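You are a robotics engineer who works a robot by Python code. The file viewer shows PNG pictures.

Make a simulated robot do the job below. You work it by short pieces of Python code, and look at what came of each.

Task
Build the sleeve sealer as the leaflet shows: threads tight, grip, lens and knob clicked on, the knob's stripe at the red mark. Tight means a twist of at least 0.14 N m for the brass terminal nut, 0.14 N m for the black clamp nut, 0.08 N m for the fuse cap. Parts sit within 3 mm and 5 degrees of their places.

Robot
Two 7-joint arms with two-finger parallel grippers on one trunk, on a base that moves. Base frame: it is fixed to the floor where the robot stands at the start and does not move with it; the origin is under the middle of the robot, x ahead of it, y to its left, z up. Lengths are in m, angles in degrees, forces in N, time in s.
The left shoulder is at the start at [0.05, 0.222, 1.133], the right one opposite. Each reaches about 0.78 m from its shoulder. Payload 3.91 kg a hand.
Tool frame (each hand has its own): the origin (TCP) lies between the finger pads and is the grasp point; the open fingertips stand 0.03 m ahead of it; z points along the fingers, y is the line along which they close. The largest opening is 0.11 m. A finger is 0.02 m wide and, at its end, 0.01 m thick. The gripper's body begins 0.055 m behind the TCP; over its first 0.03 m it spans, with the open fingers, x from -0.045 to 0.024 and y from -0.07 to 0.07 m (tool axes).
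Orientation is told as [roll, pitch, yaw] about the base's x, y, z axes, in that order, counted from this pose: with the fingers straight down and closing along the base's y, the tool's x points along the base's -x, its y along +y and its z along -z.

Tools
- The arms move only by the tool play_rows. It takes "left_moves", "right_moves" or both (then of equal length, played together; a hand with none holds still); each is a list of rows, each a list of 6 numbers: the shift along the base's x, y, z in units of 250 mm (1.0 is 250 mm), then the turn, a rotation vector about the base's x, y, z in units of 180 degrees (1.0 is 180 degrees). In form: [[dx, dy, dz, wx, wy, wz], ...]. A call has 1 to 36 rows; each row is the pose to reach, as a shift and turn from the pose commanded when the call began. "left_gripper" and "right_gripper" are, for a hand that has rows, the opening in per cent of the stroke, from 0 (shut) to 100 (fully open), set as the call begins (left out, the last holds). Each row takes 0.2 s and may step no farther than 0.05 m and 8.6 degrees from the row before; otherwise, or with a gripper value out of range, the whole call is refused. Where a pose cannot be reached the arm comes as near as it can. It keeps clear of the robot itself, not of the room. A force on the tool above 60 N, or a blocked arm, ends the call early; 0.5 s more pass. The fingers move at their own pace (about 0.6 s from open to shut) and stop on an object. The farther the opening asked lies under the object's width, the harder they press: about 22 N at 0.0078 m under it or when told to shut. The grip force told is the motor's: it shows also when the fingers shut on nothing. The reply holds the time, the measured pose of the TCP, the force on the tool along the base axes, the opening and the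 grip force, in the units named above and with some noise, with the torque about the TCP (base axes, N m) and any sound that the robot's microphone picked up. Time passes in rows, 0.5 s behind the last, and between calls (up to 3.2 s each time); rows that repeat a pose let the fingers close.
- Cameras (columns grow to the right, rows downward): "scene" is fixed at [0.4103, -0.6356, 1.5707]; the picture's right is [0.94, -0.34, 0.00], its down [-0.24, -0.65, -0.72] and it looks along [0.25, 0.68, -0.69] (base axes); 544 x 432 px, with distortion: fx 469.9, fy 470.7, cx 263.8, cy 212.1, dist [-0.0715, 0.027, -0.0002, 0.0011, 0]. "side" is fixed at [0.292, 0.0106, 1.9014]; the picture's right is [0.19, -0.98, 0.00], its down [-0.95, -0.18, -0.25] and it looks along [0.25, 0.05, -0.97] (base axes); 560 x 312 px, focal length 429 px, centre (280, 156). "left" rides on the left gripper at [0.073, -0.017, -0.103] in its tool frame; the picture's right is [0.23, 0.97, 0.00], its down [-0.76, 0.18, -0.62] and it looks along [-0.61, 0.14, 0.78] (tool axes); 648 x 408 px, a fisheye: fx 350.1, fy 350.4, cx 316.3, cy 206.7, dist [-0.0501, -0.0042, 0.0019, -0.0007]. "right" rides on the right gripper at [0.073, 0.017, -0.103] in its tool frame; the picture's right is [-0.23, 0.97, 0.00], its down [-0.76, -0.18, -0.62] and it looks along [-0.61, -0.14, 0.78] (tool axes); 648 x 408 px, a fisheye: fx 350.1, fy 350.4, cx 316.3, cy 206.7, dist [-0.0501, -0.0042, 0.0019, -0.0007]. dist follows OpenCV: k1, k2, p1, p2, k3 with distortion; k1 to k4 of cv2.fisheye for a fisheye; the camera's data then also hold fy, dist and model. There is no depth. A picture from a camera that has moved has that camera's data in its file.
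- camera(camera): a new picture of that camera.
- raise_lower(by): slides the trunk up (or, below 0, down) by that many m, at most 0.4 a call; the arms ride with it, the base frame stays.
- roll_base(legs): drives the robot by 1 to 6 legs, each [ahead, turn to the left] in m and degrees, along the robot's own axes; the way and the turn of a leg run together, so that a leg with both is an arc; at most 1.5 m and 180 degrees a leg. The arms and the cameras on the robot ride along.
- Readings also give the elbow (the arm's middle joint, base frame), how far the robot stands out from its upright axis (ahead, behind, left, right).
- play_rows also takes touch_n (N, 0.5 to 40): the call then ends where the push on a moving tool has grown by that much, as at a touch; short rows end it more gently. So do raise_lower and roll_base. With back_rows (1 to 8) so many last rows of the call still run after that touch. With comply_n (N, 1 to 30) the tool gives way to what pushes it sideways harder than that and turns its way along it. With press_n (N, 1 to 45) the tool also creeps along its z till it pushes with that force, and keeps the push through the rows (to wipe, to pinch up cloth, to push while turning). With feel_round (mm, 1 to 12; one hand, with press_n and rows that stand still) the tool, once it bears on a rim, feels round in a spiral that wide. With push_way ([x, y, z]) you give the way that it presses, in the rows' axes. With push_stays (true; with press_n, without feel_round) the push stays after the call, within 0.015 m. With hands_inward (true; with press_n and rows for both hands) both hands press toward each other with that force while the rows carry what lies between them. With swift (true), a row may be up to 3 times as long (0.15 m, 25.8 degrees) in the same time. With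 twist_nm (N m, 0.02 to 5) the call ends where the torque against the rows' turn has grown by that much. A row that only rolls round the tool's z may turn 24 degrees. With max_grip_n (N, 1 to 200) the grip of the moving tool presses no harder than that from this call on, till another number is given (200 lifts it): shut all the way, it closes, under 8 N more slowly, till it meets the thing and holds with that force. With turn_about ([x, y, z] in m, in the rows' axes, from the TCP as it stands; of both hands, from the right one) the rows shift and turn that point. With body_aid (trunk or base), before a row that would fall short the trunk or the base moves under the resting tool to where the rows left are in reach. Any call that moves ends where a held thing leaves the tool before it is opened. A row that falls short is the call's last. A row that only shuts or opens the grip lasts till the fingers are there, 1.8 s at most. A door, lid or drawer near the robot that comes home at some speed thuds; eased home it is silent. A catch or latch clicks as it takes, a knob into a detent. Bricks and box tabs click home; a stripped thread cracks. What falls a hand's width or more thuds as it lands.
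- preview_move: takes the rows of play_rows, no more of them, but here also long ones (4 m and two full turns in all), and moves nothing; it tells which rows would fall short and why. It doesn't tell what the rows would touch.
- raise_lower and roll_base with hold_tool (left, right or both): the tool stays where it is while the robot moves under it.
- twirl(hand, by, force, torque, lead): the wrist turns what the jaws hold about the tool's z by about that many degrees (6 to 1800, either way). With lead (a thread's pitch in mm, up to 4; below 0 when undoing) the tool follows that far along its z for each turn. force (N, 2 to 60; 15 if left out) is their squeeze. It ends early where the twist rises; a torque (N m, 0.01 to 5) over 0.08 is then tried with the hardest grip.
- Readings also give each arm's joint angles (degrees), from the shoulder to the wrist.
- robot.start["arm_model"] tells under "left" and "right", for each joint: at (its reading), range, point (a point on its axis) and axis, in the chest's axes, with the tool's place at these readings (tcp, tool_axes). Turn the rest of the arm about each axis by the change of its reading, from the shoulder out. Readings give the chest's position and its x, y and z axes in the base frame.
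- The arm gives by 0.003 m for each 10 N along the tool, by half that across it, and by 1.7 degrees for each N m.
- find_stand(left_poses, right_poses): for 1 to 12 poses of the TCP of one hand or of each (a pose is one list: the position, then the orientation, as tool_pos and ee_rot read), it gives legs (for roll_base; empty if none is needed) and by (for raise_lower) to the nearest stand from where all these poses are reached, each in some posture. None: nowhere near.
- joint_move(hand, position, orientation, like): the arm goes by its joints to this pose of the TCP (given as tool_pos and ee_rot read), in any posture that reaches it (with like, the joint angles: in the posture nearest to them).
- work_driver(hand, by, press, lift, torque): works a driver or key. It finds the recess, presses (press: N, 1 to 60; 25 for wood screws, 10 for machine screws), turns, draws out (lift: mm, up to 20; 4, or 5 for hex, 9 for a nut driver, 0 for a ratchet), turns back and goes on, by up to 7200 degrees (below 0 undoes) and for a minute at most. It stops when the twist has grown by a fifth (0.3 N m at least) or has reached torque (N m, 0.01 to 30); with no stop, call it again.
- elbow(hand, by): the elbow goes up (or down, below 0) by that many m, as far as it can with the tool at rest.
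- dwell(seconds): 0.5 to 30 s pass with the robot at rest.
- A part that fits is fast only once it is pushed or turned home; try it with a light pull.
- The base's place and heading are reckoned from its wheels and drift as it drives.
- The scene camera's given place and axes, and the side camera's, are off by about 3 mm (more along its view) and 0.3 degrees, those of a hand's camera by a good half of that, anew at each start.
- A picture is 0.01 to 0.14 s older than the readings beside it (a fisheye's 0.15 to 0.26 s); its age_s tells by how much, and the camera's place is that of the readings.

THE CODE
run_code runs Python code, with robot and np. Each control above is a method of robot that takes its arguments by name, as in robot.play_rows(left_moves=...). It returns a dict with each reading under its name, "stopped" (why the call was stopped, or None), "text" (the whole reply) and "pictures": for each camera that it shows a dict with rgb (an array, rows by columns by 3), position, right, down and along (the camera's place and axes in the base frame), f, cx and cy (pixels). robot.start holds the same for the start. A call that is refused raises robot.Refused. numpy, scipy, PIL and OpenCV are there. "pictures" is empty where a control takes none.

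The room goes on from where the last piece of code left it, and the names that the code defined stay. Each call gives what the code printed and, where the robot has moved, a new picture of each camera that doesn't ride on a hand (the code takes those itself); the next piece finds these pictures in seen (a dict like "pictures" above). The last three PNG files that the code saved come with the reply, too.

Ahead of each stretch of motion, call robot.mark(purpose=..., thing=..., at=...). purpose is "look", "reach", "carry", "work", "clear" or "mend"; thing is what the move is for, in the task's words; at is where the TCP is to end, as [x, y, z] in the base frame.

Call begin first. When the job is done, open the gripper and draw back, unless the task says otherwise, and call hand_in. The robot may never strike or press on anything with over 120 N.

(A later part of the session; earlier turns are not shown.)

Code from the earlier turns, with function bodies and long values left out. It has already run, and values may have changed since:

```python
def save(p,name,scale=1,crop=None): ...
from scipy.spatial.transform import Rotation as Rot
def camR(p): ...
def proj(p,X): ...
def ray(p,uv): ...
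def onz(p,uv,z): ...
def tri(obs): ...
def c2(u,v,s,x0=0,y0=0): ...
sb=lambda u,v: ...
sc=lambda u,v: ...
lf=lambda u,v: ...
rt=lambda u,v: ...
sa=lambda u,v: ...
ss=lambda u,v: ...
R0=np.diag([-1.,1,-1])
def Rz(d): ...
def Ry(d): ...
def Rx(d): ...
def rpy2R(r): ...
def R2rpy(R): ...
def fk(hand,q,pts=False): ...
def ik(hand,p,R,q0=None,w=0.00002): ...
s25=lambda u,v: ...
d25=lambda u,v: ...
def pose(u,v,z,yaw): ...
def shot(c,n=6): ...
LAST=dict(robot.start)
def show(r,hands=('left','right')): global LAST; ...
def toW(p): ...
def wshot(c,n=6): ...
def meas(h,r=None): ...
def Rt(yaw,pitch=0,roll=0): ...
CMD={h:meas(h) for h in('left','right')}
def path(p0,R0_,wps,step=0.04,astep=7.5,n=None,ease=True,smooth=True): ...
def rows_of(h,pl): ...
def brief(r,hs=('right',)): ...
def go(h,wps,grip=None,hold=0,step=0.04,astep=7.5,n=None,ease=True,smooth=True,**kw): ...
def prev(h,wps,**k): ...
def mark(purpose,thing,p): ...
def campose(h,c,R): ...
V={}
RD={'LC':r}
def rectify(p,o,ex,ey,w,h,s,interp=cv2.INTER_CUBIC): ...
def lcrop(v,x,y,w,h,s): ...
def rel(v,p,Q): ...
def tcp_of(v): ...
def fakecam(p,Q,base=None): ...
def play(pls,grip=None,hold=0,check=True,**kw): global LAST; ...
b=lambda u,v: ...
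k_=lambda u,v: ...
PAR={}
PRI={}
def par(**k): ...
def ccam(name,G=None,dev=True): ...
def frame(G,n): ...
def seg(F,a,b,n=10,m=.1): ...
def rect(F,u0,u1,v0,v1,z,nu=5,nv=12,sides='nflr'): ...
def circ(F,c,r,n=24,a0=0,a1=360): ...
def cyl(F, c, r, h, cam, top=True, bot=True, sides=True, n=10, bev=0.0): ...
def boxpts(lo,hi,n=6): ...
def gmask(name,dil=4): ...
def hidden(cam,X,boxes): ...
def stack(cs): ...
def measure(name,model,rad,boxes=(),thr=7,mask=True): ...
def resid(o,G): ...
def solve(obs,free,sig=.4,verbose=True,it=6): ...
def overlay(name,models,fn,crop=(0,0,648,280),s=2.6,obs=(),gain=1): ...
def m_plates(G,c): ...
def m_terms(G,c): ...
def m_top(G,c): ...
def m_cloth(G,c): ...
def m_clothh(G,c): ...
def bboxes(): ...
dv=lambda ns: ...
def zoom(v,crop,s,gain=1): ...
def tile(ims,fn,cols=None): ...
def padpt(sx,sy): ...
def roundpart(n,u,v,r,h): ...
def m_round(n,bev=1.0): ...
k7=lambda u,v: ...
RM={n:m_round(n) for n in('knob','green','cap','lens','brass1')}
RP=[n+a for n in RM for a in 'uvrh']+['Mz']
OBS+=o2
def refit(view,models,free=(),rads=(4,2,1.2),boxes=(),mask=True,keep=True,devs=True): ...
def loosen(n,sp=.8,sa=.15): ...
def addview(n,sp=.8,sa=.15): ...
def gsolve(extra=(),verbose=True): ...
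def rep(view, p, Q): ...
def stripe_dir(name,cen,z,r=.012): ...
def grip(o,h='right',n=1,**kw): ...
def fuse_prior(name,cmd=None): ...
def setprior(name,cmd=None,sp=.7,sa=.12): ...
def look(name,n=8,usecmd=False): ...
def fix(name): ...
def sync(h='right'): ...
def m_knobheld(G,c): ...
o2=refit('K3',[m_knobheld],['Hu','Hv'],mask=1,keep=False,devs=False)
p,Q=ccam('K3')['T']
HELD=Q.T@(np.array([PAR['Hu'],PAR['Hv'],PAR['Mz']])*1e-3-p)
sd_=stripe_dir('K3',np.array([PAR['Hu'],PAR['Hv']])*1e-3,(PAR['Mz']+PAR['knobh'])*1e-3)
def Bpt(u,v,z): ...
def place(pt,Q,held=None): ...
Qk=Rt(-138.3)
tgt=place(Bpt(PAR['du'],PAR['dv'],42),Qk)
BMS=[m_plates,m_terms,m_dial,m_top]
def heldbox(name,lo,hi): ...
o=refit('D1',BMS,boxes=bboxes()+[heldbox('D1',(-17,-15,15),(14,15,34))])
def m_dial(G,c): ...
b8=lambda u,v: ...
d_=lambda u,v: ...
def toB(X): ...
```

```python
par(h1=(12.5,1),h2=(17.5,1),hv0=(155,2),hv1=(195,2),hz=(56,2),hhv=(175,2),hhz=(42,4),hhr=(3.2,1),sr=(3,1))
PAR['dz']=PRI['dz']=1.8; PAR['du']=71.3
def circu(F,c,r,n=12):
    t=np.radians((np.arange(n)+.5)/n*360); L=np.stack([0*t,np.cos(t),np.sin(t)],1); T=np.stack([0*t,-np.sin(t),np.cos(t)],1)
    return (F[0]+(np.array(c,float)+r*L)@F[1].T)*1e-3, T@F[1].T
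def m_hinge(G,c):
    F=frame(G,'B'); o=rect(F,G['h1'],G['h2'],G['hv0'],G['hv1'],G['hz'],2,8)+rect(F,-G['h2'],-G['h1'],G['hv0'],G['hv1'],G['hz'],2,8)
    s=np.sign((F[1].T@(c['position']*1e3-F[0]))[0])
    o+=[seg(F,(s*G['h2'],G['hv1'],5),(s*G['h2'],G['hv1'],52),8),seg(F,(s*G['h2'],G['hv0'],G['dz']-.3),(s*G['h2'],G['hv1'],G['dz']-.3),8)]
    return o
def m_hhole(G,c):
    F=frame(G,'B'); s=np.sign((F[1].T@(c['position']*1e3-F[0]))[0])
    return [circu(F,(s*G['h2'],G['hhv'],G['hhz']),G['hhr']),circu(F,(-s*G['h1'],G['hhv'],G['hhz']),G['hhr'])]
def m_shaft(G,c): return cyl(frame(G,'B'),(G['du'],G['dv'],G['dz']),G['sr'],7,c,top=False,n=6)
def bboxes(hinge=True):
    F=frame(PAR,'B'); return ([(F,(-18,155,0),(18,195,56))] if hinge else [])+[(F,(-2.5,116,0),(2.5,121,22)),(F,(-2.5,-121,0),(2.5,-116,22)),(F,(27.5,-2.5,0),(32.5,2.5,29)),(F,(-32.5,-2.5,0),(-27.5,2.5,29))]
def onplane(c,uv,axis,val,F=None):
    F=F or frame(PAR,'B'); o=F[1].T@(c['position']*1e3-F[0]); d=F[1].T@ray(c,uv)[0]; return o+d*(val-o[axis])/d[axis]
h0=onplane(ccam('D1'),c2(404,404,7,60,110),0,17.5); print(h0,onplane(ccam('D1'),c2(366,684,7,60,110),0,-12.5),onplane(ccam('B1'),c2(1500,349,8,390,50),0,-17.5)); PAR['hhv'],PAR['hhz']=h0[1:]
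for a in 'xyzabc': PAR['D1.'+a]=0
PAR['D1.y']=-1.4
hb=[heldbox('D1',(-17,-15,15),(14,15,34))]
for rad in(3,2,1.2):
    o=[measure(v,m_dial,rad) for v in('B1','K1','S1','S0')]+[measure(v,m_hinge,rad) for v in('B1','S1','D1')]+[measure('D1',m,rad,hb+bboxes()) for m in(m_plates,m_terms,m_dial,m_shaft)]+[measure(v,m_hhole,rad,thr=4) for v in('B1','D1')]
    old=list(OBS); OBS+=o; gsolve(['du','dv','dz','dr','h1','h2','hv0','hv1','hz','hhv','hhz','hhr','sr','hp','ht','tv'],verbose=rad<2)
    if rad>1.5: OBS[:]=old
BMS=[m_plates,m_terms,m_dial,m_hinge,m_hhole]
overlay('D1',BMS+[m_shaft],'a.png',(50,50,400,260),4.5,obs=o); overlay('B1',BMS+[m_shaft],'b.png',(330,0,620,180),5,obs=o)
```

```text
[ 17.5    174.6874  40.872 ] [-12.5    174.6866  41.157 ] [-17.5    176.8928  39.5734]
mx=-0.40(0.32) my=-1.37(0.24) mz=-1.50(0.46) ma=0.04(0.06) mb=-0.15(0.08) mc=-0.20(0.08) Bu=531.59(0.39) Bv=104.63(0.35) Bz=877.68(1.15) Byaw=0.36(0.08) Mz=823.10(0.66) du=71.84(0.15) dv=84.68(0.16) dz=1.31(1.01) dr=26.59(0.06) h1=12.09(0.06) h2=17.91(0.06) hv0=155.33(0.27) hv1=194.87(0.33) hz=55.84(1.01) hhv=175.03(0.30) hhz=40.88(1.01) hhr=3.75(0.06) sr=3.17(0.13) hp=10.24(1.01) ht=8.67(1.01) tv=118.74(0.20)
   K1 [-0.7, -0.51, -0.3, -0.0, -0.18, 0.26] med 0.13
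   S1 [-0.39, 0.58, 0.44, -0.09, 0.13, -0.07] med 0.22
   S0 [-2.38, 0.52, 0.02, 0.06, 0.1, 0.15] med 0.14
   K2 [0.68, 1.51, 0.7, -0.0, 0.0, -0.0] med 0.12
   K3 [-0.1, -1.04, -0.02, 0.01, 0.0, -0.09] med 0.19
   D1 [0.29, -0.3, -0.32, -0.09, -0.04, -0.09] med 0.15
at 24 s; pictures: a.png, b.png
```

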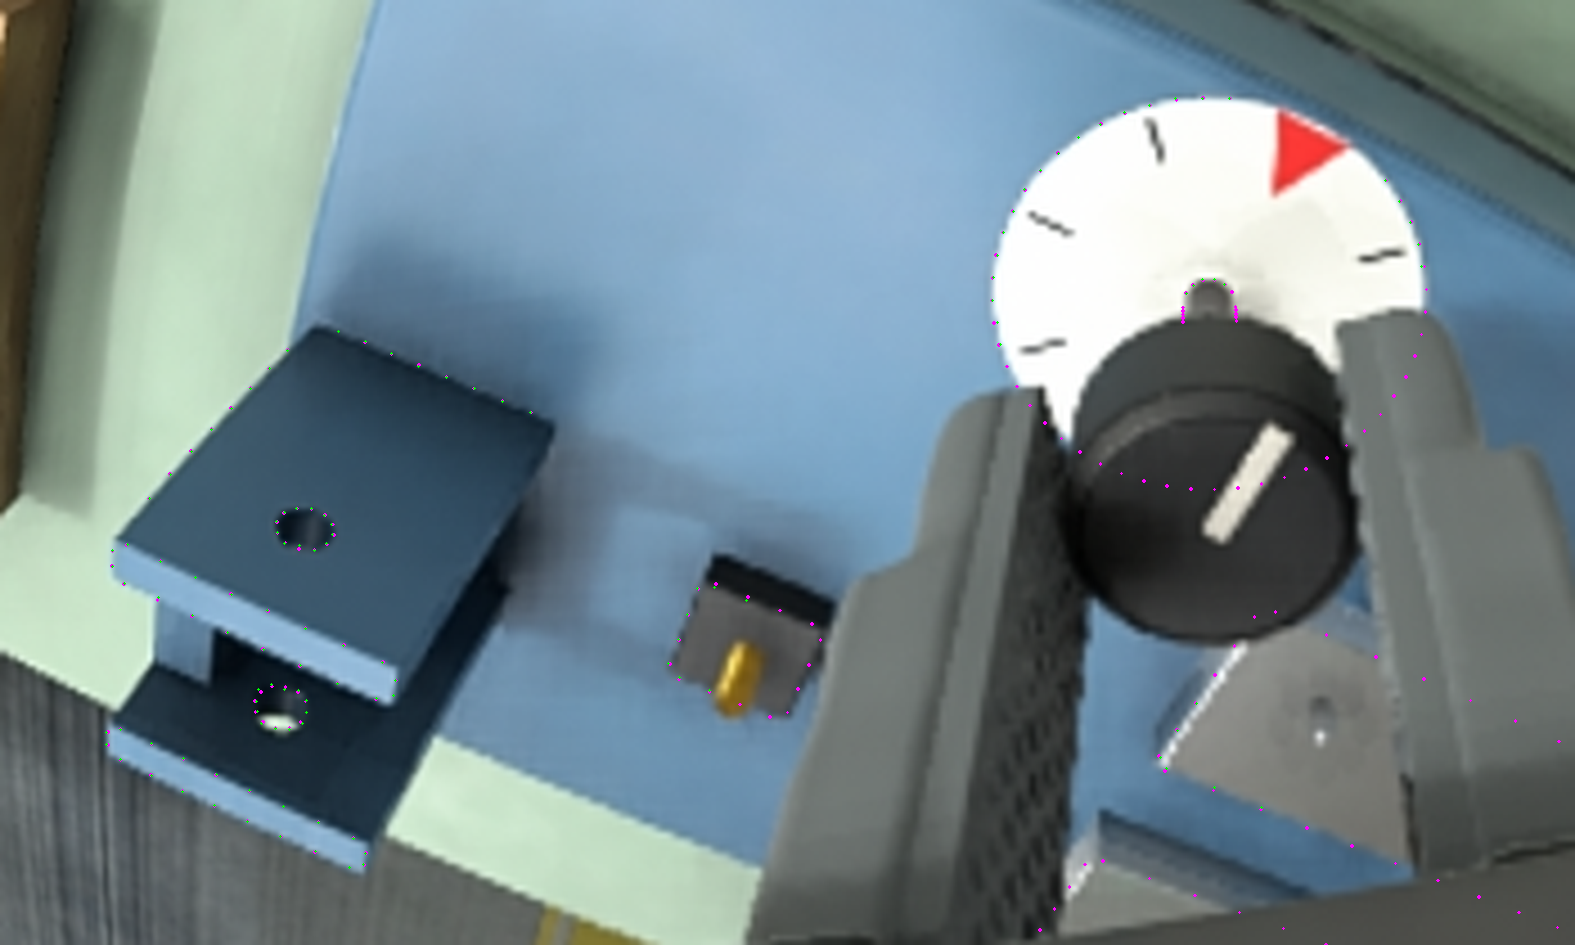

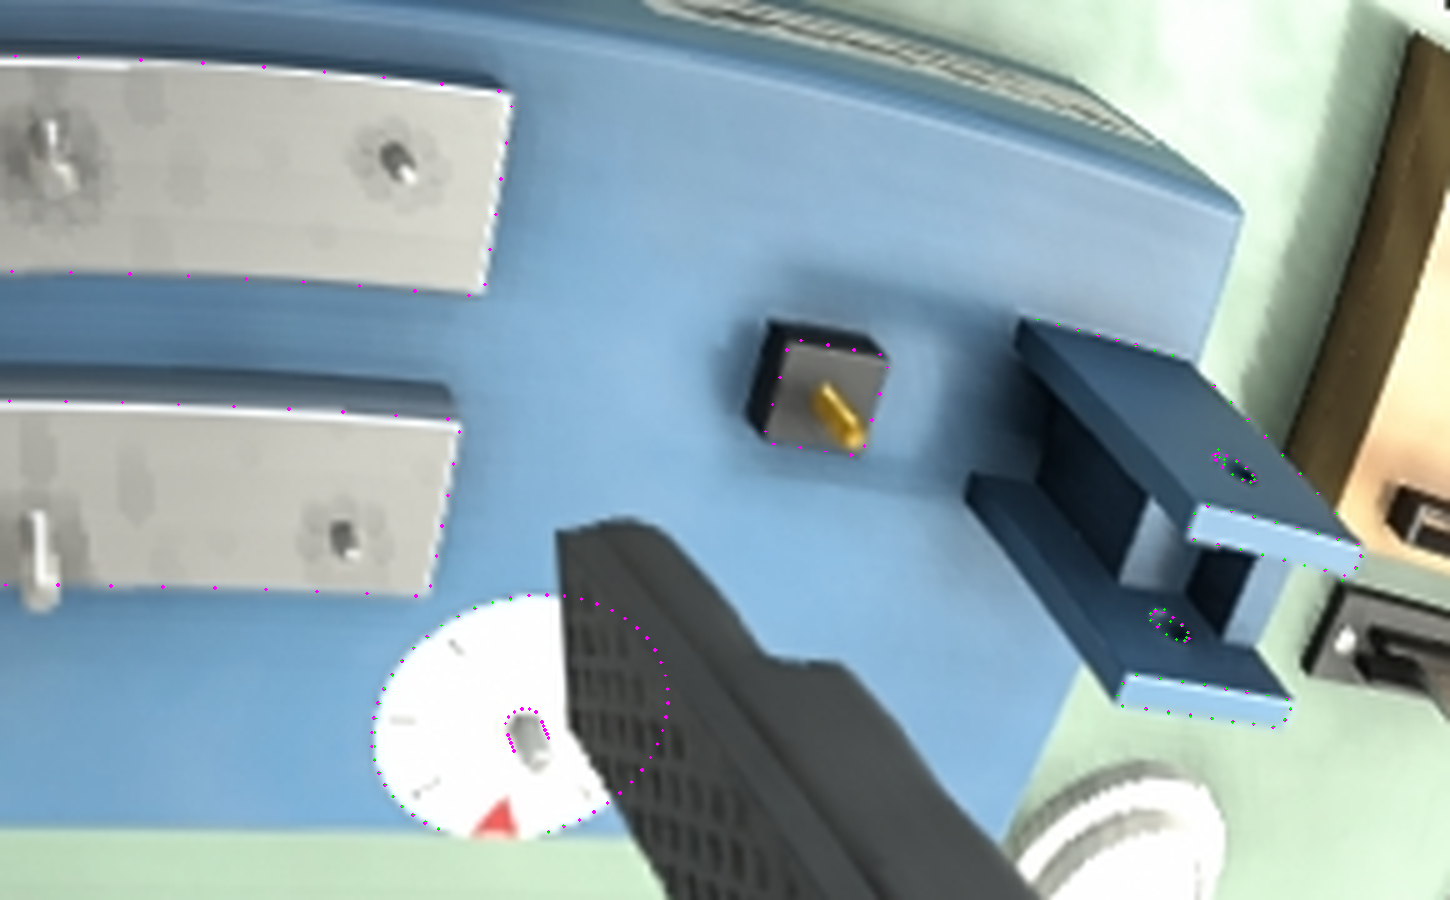

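```python
def hframe(G,c,n='h'):
    p,Q=c['T']; Rr=Rx(G.get(n+'ra',0))@Ry(G.get(n+'rb',0))@Rz(G.get(n+'rc',0))
    return (p*1e3+Q@np.array([G[n+'x'],G[n+'y'],G[n+'z_']]), Q@Rr@R0)
def held_of(n='h'): return np.array([PAR[n+'x'],PAR[n+'y'],PAR[n+'z_']])*1e-3
o2=refit('K3',[m_knobheld],['Hu','Hv'],mask=1,keep=False,devs=False)
p,Q=ccam('K3')['T']; HELD=Q.T@(np.array([PAR['Hu'],PAR['Hv'],PAR['Mz']])*1e-3-p); print(HELD*1e3)
par(hx=(HELD[0]*1e3,2),hy=(HELD[1]*1e3,2),hz_=(HELD[2]*1e3,.2))
def m_heldround(n,bev=1,sides=False): return lambda G,c: cyl(hframe(G,c),(0,0,0),G[n+'r'],G[n+'h'],c,bev=bev,sides=sides,n=16)
o2=refit('D1',[m_heldround('knob')],['hx','hy','hz_'],rads=(2,1.2),mask=1,keep=False,devs=False); HELD=held_of()
ap=onplane(ccam('D1'),c2(665,310,8,250,55),2,PAR['dz']); mid=onplane(ccam('D1'),c2(738,184,8,250,55),2,PAR['dz'])
print('mark angle',[np.degrees(np.arctan2(x[1]-PAR['dv'],x[0]-PAR['du'])) for x in(ap,mid)])
p,Q=ccam('D1')['T']; kb=p+Q@HELD; print('stripe',stripe_dir('D1',kb[:2],kb[2]+PAR['knobh']*1e-3),'Byaw',PAR['Byaw'])
fix('D1')
Qk=Rt(-138.2)
go('right',[place(Bpt(PAR['du'],PAR['dv'],16),Qk)],step=.015,hold=1); look('D2',usecmd=True)
o=refit('D2',BMS,boxes=[heldbox('D2',(-17,-15,15),(14,15,34))],rads=(3,2,1.2))
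p,Q=ccam('D2')['T']; print('knob bottom in B',toB(p+Q@HELD),'target',PAR['du'],PAR['dv'])
overlay('D2',BMS+[m_heldround('knob')],'a.png',obs=o)
```

```text
Hu=446.61(0.05) Hv=-189.27(0.08)
K3:24/0.18
[-1.5532  0.0662 32.4909]
hx=-1.66(0.11) hy=0.03(0.08) hz_=32.47(0.17)
D1:24/0.19
mark angle [np.float64(0.17266471327385416), np.float64(0.7059768925478505)]
stripe (np.float64(0.9486408106866812), np.float64(-2.954560561329938), array([ 5.6581, -0.292 ])) Byaw 0.36488645332721303
fix D1 [606.3562 192.3225 951.1571] vs cmd mm [ 0.48  1.11 -0.4 ] rot [-0.03 -0.24  0.06]
t 25.6 stopped: None
right pos [0.6051 0.1917 0.9279] d_cmd mm [1.  0.8 1.7] drot [-0.06  0.22  0.1 ] F [0.8 0.4 0. ] T [ 0.01 -0.03  0.02] open 0.0265 grip 22.3 q [82.8, 9.5, -99.3, 81.1, -95.3, 78.7, 42.7]
  >> right joints allow a turn about the tool's z of: [130.0, -210.0]
D2 read [0.6044 0.1909 0.9271] vs cmd mm [ 0.33 -0.04  0.98] rot [-0.03  0.17  0.08]

D2:7/0.09  D2:9/0.57  D2:16/0.19  D2:52/0.08  D2:22/0.31
D2 dev [0.69, -0.61, -0.15, -0.03, -0.0, -0.01]
knob bottom in B [72.7639 83.9875 16.8393] target 71.83993621529032 84.68213302302975
at 26 s; pictures: scene, side, a.png
```

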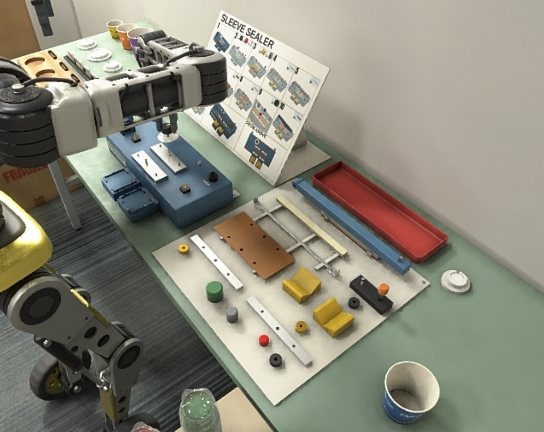

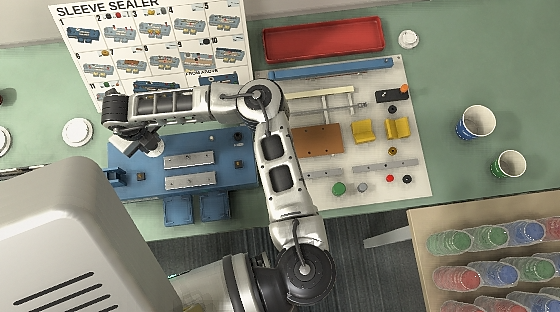

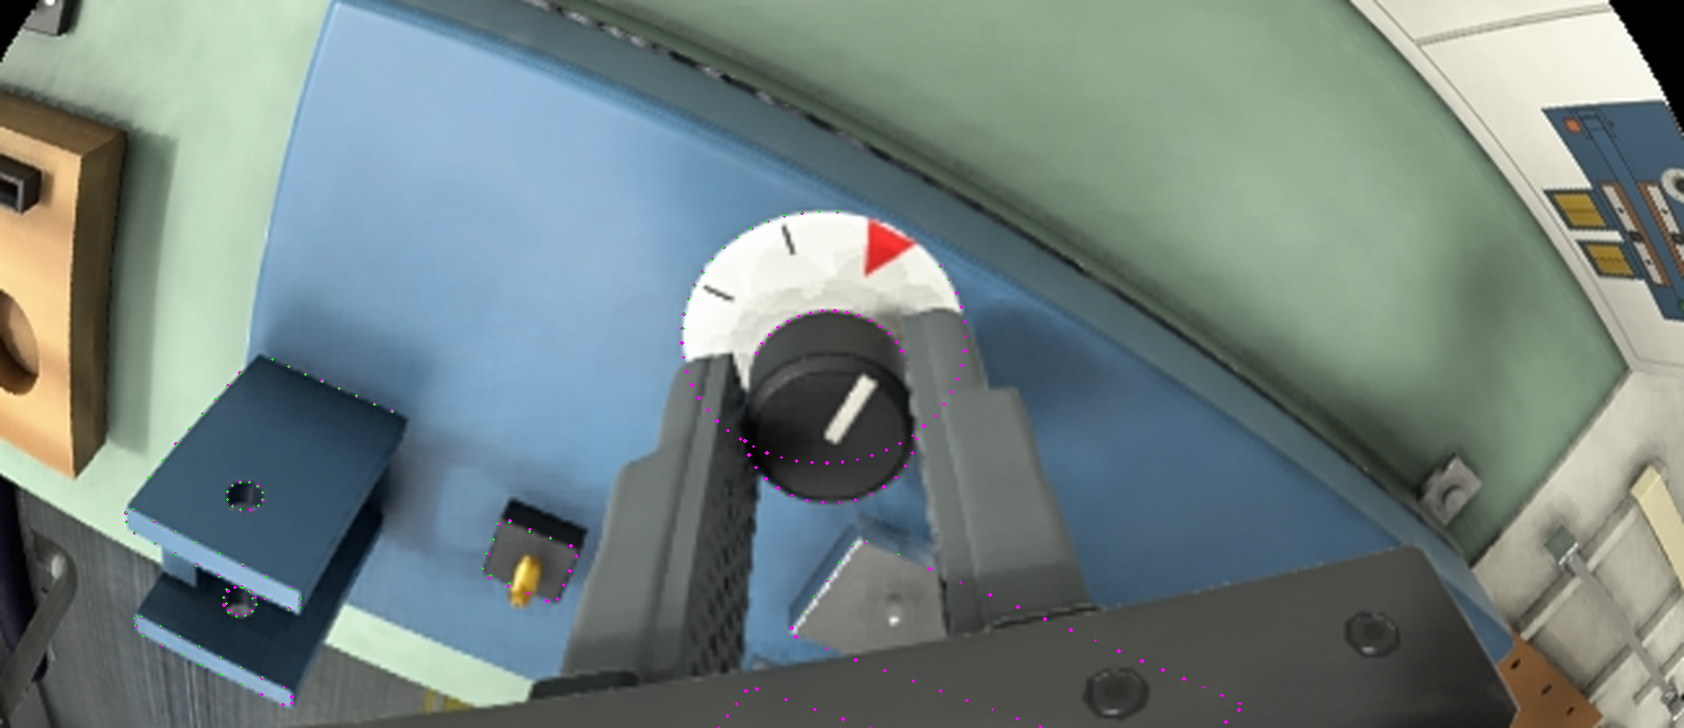

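```python
fix('D2')
def line(pts,Q): return [(np.array(p),Q) for p in pts]
def descend(ptf,zs,Q,**kw): return play({'right':[place(ptf(z),Q) for z in zs]},**kw)
ptk=lambda z:Bpt(PAR['du'],PAR['dv'],z)
r=descend(ptk,[15,13,11,9,7,5,3,1,0],Qk,touch_n=4)
look('D3'); o=refit('D3',BMS,boxes=[heldbox('D3',(-17,-15,15),(14,15,34))],rads=(3,2,1.2))
o2=refit('D3',[m_heldround('knob')],['hx','hy','hz_'],rads=(2,1.2),mask=1,keep=False,devs=False)
p,Q=ccam('D3')['T']; print('knob bottom in B',toB(p+Q@HELD),'target',PAR['du'],PAR['dv'])
overlay('D3',BMS+[m_heldround('knob')],'a.png',(200,40,440,230),5,obs=o)
```

```text
fix D2 [605.1331 190.2502 926.9878] vs cmd mm [ 1.02 -0.65  0.83] rot [-0.06  0.17  0.07]
t 27.4 stopped: stopped in row 6 (right hand): the force on the tool changed by as much as was asked; the commanded pose now lies on the row's line, as far along as the tool got
right pos [0.6049 0.1917 0.9195] d_cmd mm [0.8 0.8 9.3] drot [ 0.14 -0.01  0.  ] F [ 0.7  0.4 -0.1] T [-0.04 -0.02  0.02] open 0.0265 grip 22.7 q [82.1, 9.4, -99.7, 80.9, -96.1, 77.8, 42.9]
  >> right joints allow a turn about the tool's z of: [130.0, -210.0]
  >> stopped in row 6 (right hand): the force on the tool changed by as much as was asked; the commanded pose now lies on the row's line, as far along as the tool got
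   synced [0.6046 0.1918 0.9196]
D3 read [0.6046 0.1918 0.9196] vs cmd mm [0. 0. 0.] rot [0. 0. 0.]

D3:5/0.08  D3:8/0.42  D3:14/0.12  D3:49/0.11  D3:22/0.29
D3 dev [-0.24, -0.86, -0.77, -0.01, -0.16, 0.0]
hx=-1.58(0.10) hy=-0.01(0.08) hz_=32.48(0.17)
D3:24/0.17
knob bottom in B [72.1318 84.78    8.6847] target 71.83993621529032 84.68213302302975
at 27 s; pictures: scene, side, a.png
```

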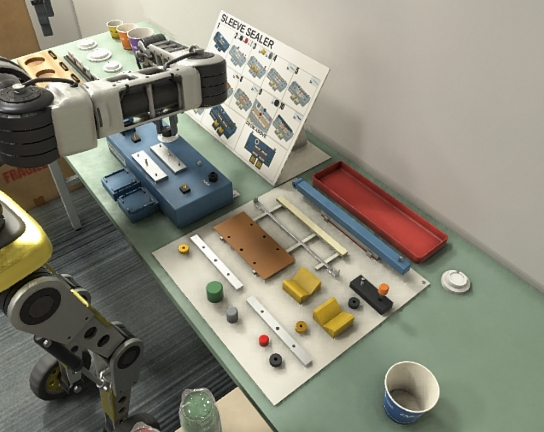

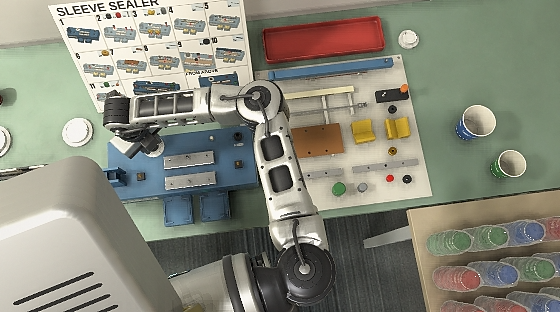

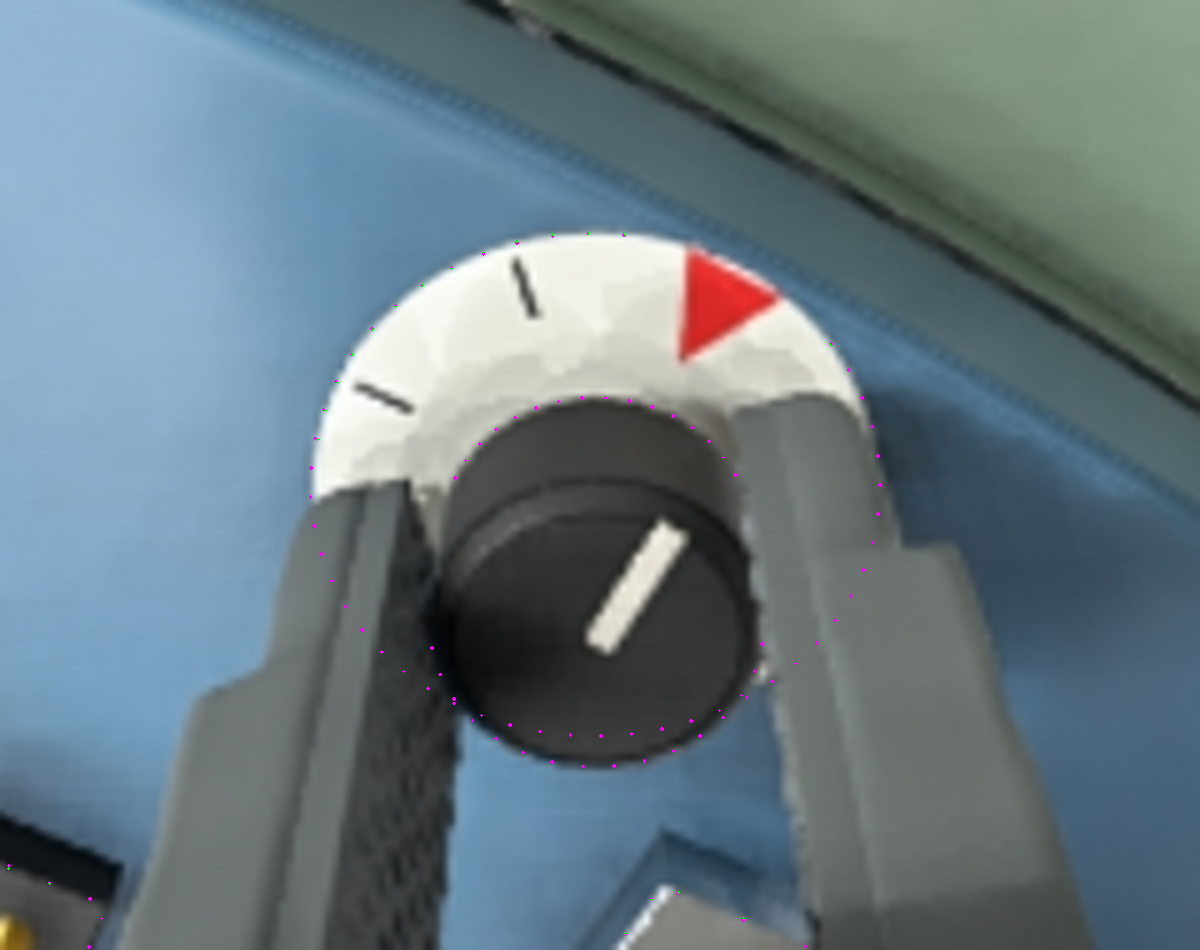

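```python
fix('D3')
mark('work','knob',place(ptk(1.5),Qk)[0])
def press(f,n=6,**kw): return play({'right':[CMD['right']]*n},check=False,press_n=f,**kw)
r=press(18,6)
def inspect(name,heldm,free,box,models=None,crop=(200,40,440,230),s=5,boxes=(),fn='a.png'):
    look(name); models=models or BMS
    o=refit(name,models,boxes=[heldbox(name,*box)]+list(boxes),rads=(3,2,1.2))
    o2=refit(name,heldm,free,rads=(2.5,1.2),mask=1,keep=False,devs=False) if heldm else []
    p,Q=ccam(name)['T']; print('held in B',toB(p+Q@held_of()).round(2),'tcp in B',toB(p).round(2))
    if fn: overlay(name,list(models)+list(heldm),fn,crop,s,obs=o+o2)
inspect('D4',[m_heldround('knob')],['hx','hy','hz_'],((-17,-15,15),(14,15,34)))
```

```text
fix D3 [604.3322 190.9359 918.8429] vs cmd mm [-0.24 -0.86 -0.77] rot [-0.01 -0.16  0.  ]
t 28.7 stopped: None
right pos [0.6052 0.1919 0.911 ] d_cmd mm [ 0.9  1.  -7.8] drot [ 0.28 -0.32  0.08] F [ 0.9 -0.5 17.5] T [-0.01 -0.03  0.04] open 0.0265 grip 22.1 q [81.2, 9.3, -100.2, 80.4, -97.1, 76.8, 42.7]
  >> left_mean force: [0.22, 0.2, 0.19]
  >> right_mean force: [1.04, 1.24, 9.83]
  >> right joints allow a turn about the tool's z of: [130.0, -210.0]
  >> heard: snap
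   synced [0.6042 0.1916 0.9118]
D4 read [0.6042 0.1916 0.9118] vs cmd mm [0. 0. 0.] rot [0. 0. 0.]

D4:2/0.07  D4:6/0.36  D4:12/0.18  D4:49/0.10  D4:20/0.18
D4 dev [0.38, -0.47, -0.34, 0.05, -0.12, 0.02]
hx=-1.68(0.10) hy=0.02(0.08) hz_=32.40(0.17)
D4:24/0.17
held in B [72.55 85.14  1.36] tcp in B [73.52 86.04 33.78]
at 29 s; pictures: scene, side, a.png
```

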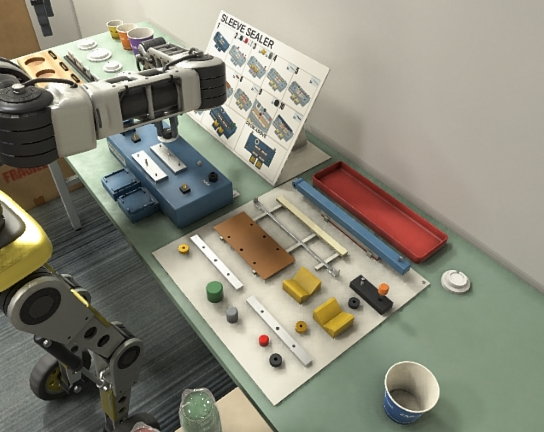

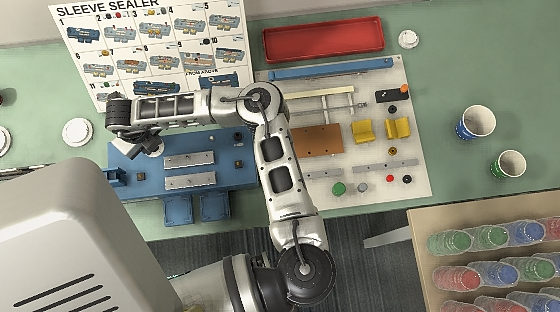

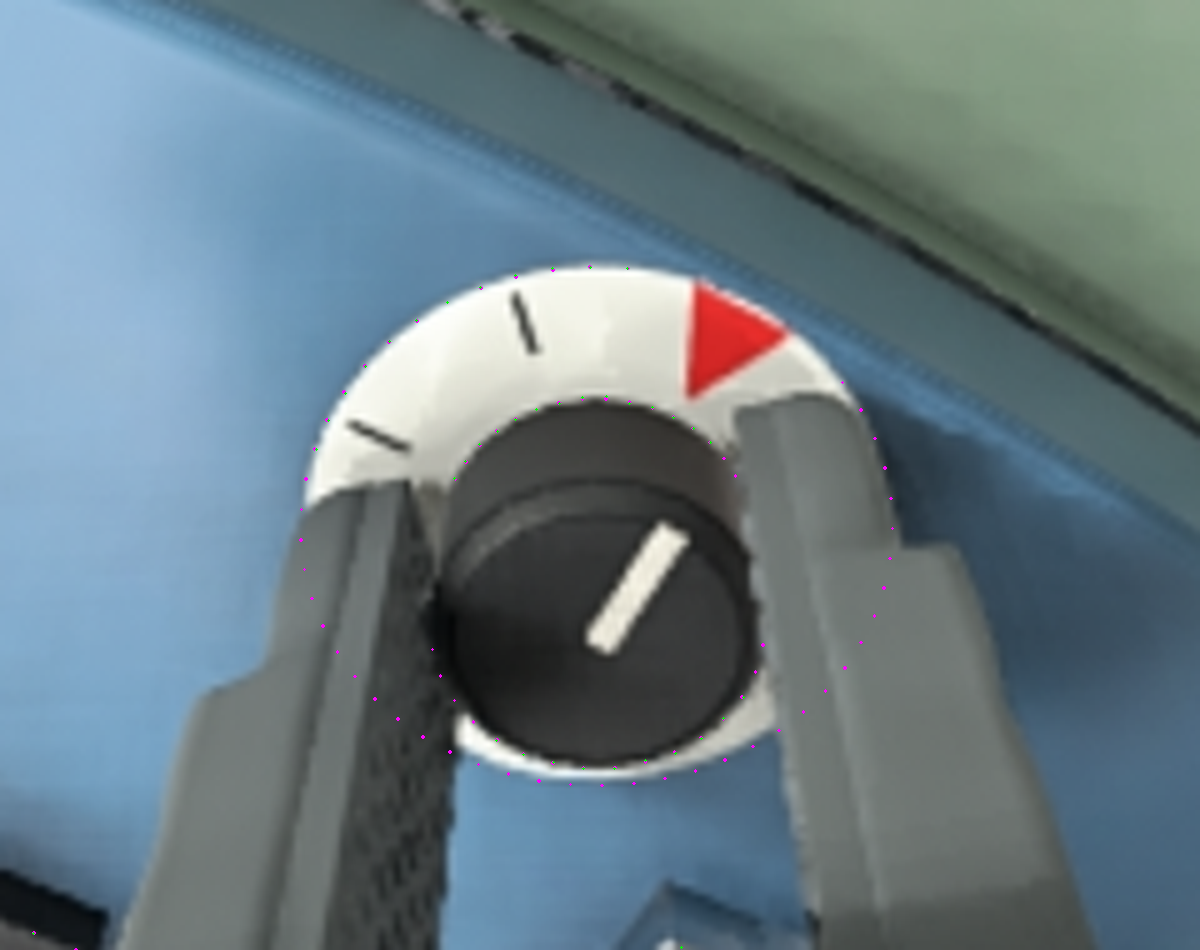

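```python
fix('D4')
def pull(d=.0015,axis=(0,0,1)):
    p,Q=CMD['right']; a=np.array(axis,float); return play({'right':[(p+a*d/2,Q),(p+a*d,Q),(p+a*d,Q),(p+a*d,Q)]},check=False)
r=pull()
```

```text
fix D4 [604.5679 191.1333 911.4642] vs cmd mm [ 0.38 -0.47 -0.34] rot [ 0.05 -0.12  0.02]
t 29.6 stopped: None
right pos [0.6052 0.1919 0.911 ] d_cmd mm [ 0.6  0.8 -2. ] drot [-0.02  0.02 -0.02] F [ 1.7  0.9 14.9] T [-0.02 -0.    0.05] open 0.0265 grip 21.6 q [81.2, 9.3, -100.2, 80.4, -97.1, 76.8, 42.7]
  >> left_mean force: [0.01, -0.61, 0.06]
  >> right_mean force: [1.16, 0.96, 15.88]
  >> right joints allow a turn about the tool's z of: [130.0, -210.0]
at 30 s; pictures: scene, side
```

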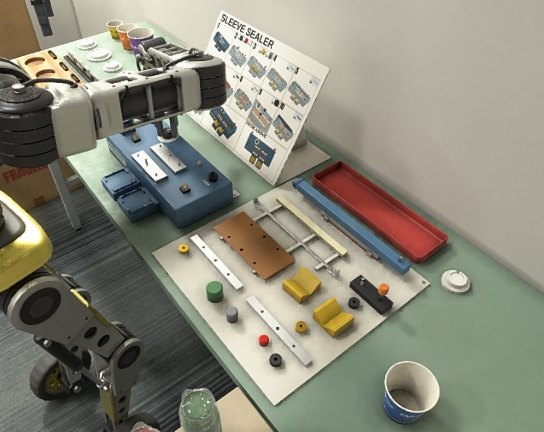

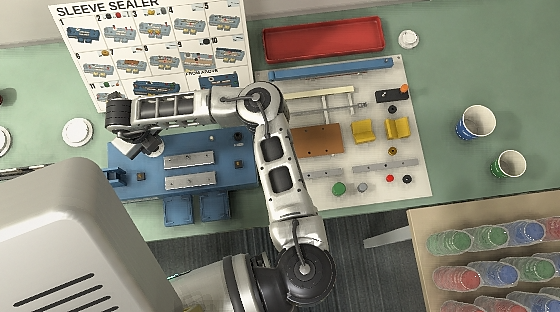

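```python
r=pull(.006)
```

```text
t 30.5 stopped: None
right pos [0.6052 0.1919 0.911 ] d_cmd mm [ 0.6  0.8 -8. ] drot [-0.01  0.16 -0.02] F [2.1 2.6 2. ] T [ 0.08 -0.08  0.04] open 0.0265 grip 22.1 q [81.3, 9.4, -100.2, 80.7, -97.0, 76.8, 42.9]
  >> left_mean force: [-0.28, -0.01, 0.23]
  >> right_mean force: [1.45, 3.61, 2.84]
  >> right joints allow a turn about the tool's z of: [130.0, -210.0]
at 31 s; pictures: scene, side
```

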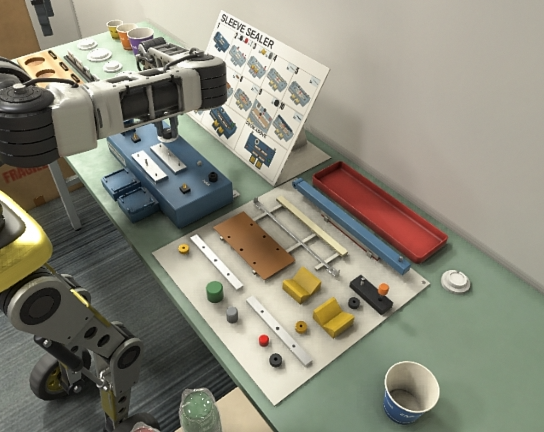

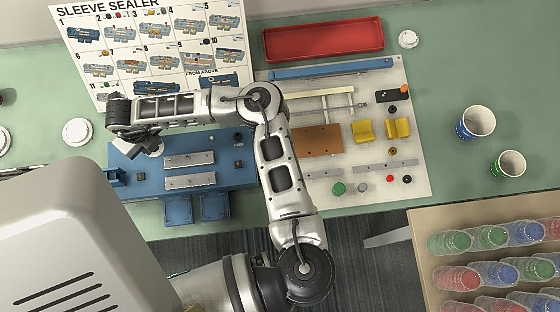

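```python
r=pull(.0027)
```

```text
t 31.4 stopped: None
right pos [0.6052 0.1919 0.911 ] d_cmd mm [  0.6   0.8 -10.7] drot [-0.01  0.16 -0.02] F [ 4.4  2.5 -3.2] T [ 0.13 -0.13  0.06] open 0.0265 grip 21.8 q [81.3, 9.4, -100.2, 80.8, -97.1, 76.9, 43.0]
  >> left_mean force: [-0.34, -0.21, 0.29]
  >> right_mean force: [2.97, 4.2, -2.84]
  >> right joints allow a turn about the tool's z of: [130.0, -210.0]
at 31 s; pictures: scene, side
```

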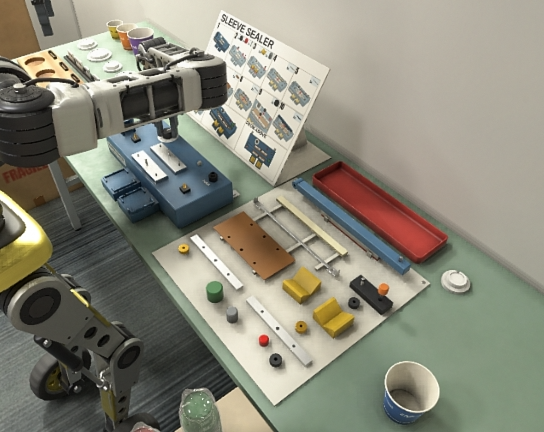

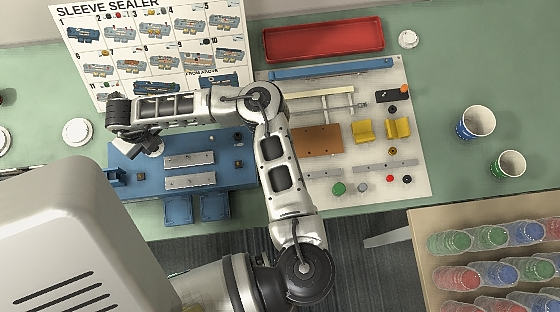

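```python
p,Q=ccam('D4')['T']; CMD['right']=(p+[0,0,.0014],Q)
def leave(wps,o,up=.03,hold=1,**kw):
    p,Q=CMD['right']; pl=[(p,Q)]+path(p,Q,[(p+[0,0,up],Q)]+list(wps))
    return play({'right':pl},{'right':o},hold,**kw)
def Mpt(n,z): return np.array([PAR[n+'u'],PAR[n+'v'],PAR['Mz']+z])*1e-3
mark('reach','lens',Mpt('lens',33))
leave([((0.585,0.06,0.97),Rt(-105)),((0.52,-0.2,0.96),Rt(-60)),(Mpt('lens',70),Rt(-30))],.036)
look('E1')
roundpart('black1',455,-433,11,10); roundpart('brass2',532,-411,10,10)
RM['black1']=m_round('black1',.6)
o=refit('E1',[RM[k] for k in('lens','cap','green')])
overlay('E1',[RM[k] for k in('lens','cap','green','black1')],'a.png',obs=o)
```

```text
t 36.8 stopped: None
right pos [ 0.4609 -0.3898  0.8942] d_cmd mm [-1.3 -0.4  1.1] drot [-0.08 -0.53 -0.6 ] F [0.8 0.8 0.2] T [ 0.   -0.02 -0.03] open 0.0354 grip 0.1 q [84.8, 116.9, -114.1, 112.6, -99.8, 62.2, -139.8]
  >> right joints allow a turn about the tool's z of: [330.0, -30.0]
E1 read [ 0.4609 -0.39    0.8936] vs cmd mm [-1.34 -0.6   0.53] rot [-0.11 -0.55 -0.57]

E1:30/0.36  E1:15/0.30
E1 dev [-0.46, -0.51, -0.69, -0.06, -0.01, 0.06]
at 37 s; pictures: scene, side, a.png
```

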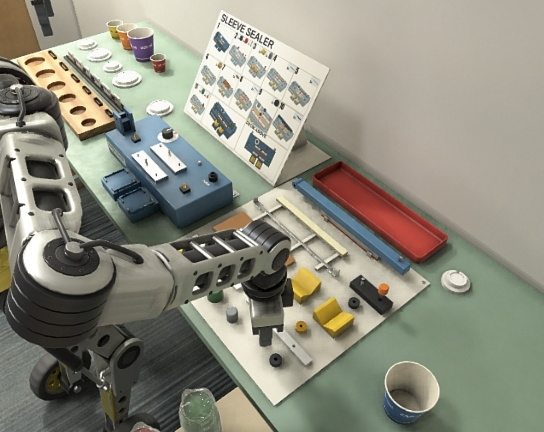

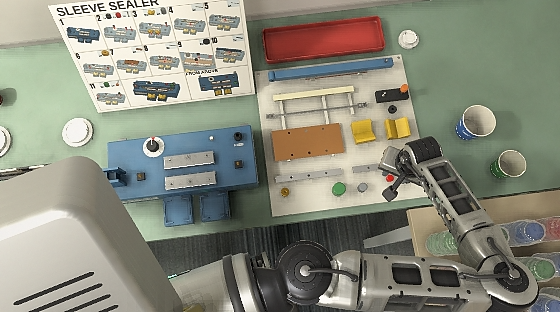

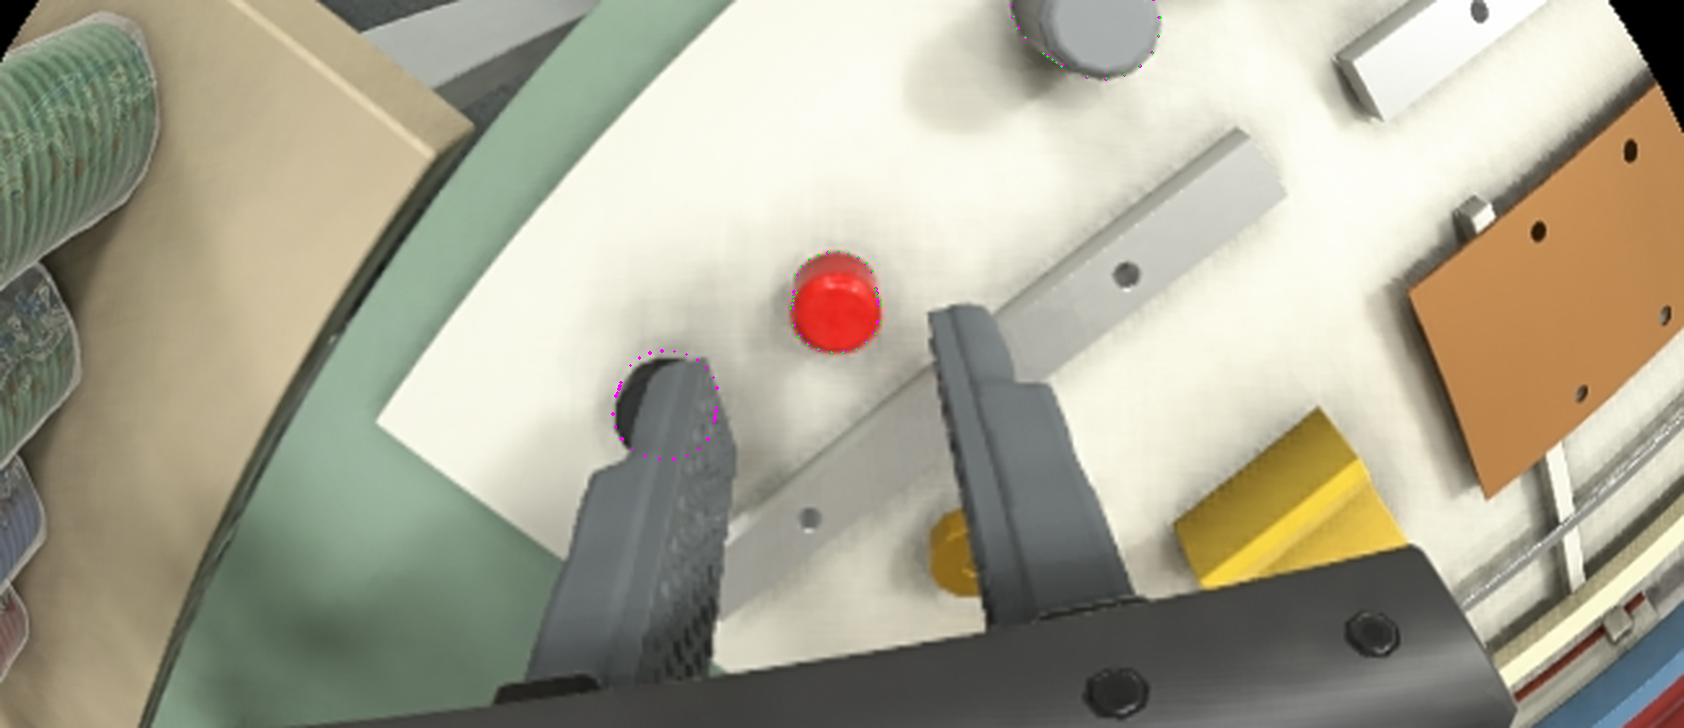

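```python
par(b1u=(494,4),b1v=(-184,4),b1yaw=(0,2),b2u=(497,5),b2v=(-385,5),b2yaw=(0,2),bh=(6,2),bw=(8,2),bL=(85,3),bhr=(2.4,1),bhr2=(2.9,1))
def barF(G,n): return (np.array([G[n+'u'],G[n+'v'],G['Mz']+G['bh']]),Rz(G[n+'yaw']))
def bar_holes(G,F): return [circ(F,(0,b*45,0),G['bhr'] if b else G['bhr2'],10) for b in(-1,0,1)]
def box_outline(F,hu,hv,h,c,nu=3,nv=14):
    # top at z=0, bottom at -h; silhouette edges only
    d=F[1].T@(c['position']*1e3-F[0]); o=[]
    for s in(-1,1):
        z=-h if s*d[0]>hu else 0; o.append(seg(F,(s*hu,-hv,z),(s*hu,hv,z),nv,min(.2,2/hv)))
        z=-h if s*d[1]>hv else 0; o.append(seg(F,(-hu,s*hv,z),(hu,s*hv,z),nu,min(.25,2/hu)))
    return o
def m_barh(n): return lambda G,c: bar_holes(G,barF(G,n))
def m_baro(n): return lambda G,c: box_outline(barF(G,n),G['bw'],G['bL'],G['bh'],c)
BH={n:m_barh(n) for n in('b1','b2')}; BO={n:m_baro(n) for n in('b1','b2')}
x=onz(ccam('E1'),c2(1126,274,2.6),.829)*1e3; y=onz(ccam('E1'),c2(810,519,2.6),.829)*1e3; print(x,y); PAR['b2u']=(x[0]+y[0])/2; PAR['b2v']=(x[1]+y[1])/2
x=onz(ccam('K1'),c2(398,219,2.6),.829)*1e3; print(x); PAR['b1u'],PAR['b1v']=x[:2]
for rad in(2.5,1.2):
    o=[measure(v,BH[n],rad) for v,n in(('K1','b1'),('B1','b1'),('K2','b1'),('K2','b2'),('E1','b2'),('E1','b1'),('K1','b2'))]+[measure('E1',m,rad) for m in(m_cloth,m_clothh)]
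    old=list(OBS); OBS+=o; gsolve(['b1u','b1v','b1yaw','b2u','b2v','b2yaw','bh','bhr','bhr2','lensu','lensv','lensr','lensh','Cz'],verbose=rad<2)
    if rad>1.5: OBS[:]=old
overlay('E1',[RM['lens'],RM['cap'],m_cloth,m_clothh,BH['b2'],BO['b2'],BH['b1'],BO['b1']],'a.png',(270,0,648,250),4.5)
fix('E1')
```

```text
[ 497.2313 -340.3112  829.    ] [ 498.6058 -431.5559  829.    ]
[ 495.7465 -186.4714  829.    ]
mx=-0.59(0.27) my=-1.46(0.19) mz=-1.42(0.41) ma=0.01(0.05) mb=-0.11(0.07) mc=-0.22(0.06) Bu=531.48(0.26) Bv=104.93(0.26) Bz=877.95(1.10) Byaw=0.40(0.06) Mz=822.84(0.51) b1u=495.67(0.35) b1v=-185.39(0.30) b1yaw=0.50(0.13) b2u=497.25(0.50) b2v=-385.29(0.39) b2yaw=0.55(0.12) bh=7.65(0.17) bhr=2.65(0.04) bhr2=3.22(0.06) lensu=462.59(0.50) lensv=-389.20(0.41) lensr=8.53(0.05) lensh=13.14(0.15) Cz=831.96(0.52)
   K3 [0.03, -0.76, 0.05, 0.03, 0.01, -0.08] med 0.17
   D1 [0.09, -0.01, -0.03, -0.09, -0.01, -0.11] med 0.13
   D2 [0.49, -0.31, 0.15, -0.04, 0.04, -0.02] med 0.12
   D3 [-0.45, -0.55, -0.48, -0.01, -0.12, -0.01] med 0.1
   D4 [0.13, -0.14, -0.07, 0.06, -0.09, 0.01] med 0.1
   E1 [-0.08, -0.37, -0.96, -0.09, 0.07, -0.0] med 0.23
fix E1 [ 460.8188 -390.3266  892.6697] vs cmd mm [-1.42 -0.97 -0.43] rot [-0.2  -0.48 -0.58]
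at 37 s; pictures: a.png
```

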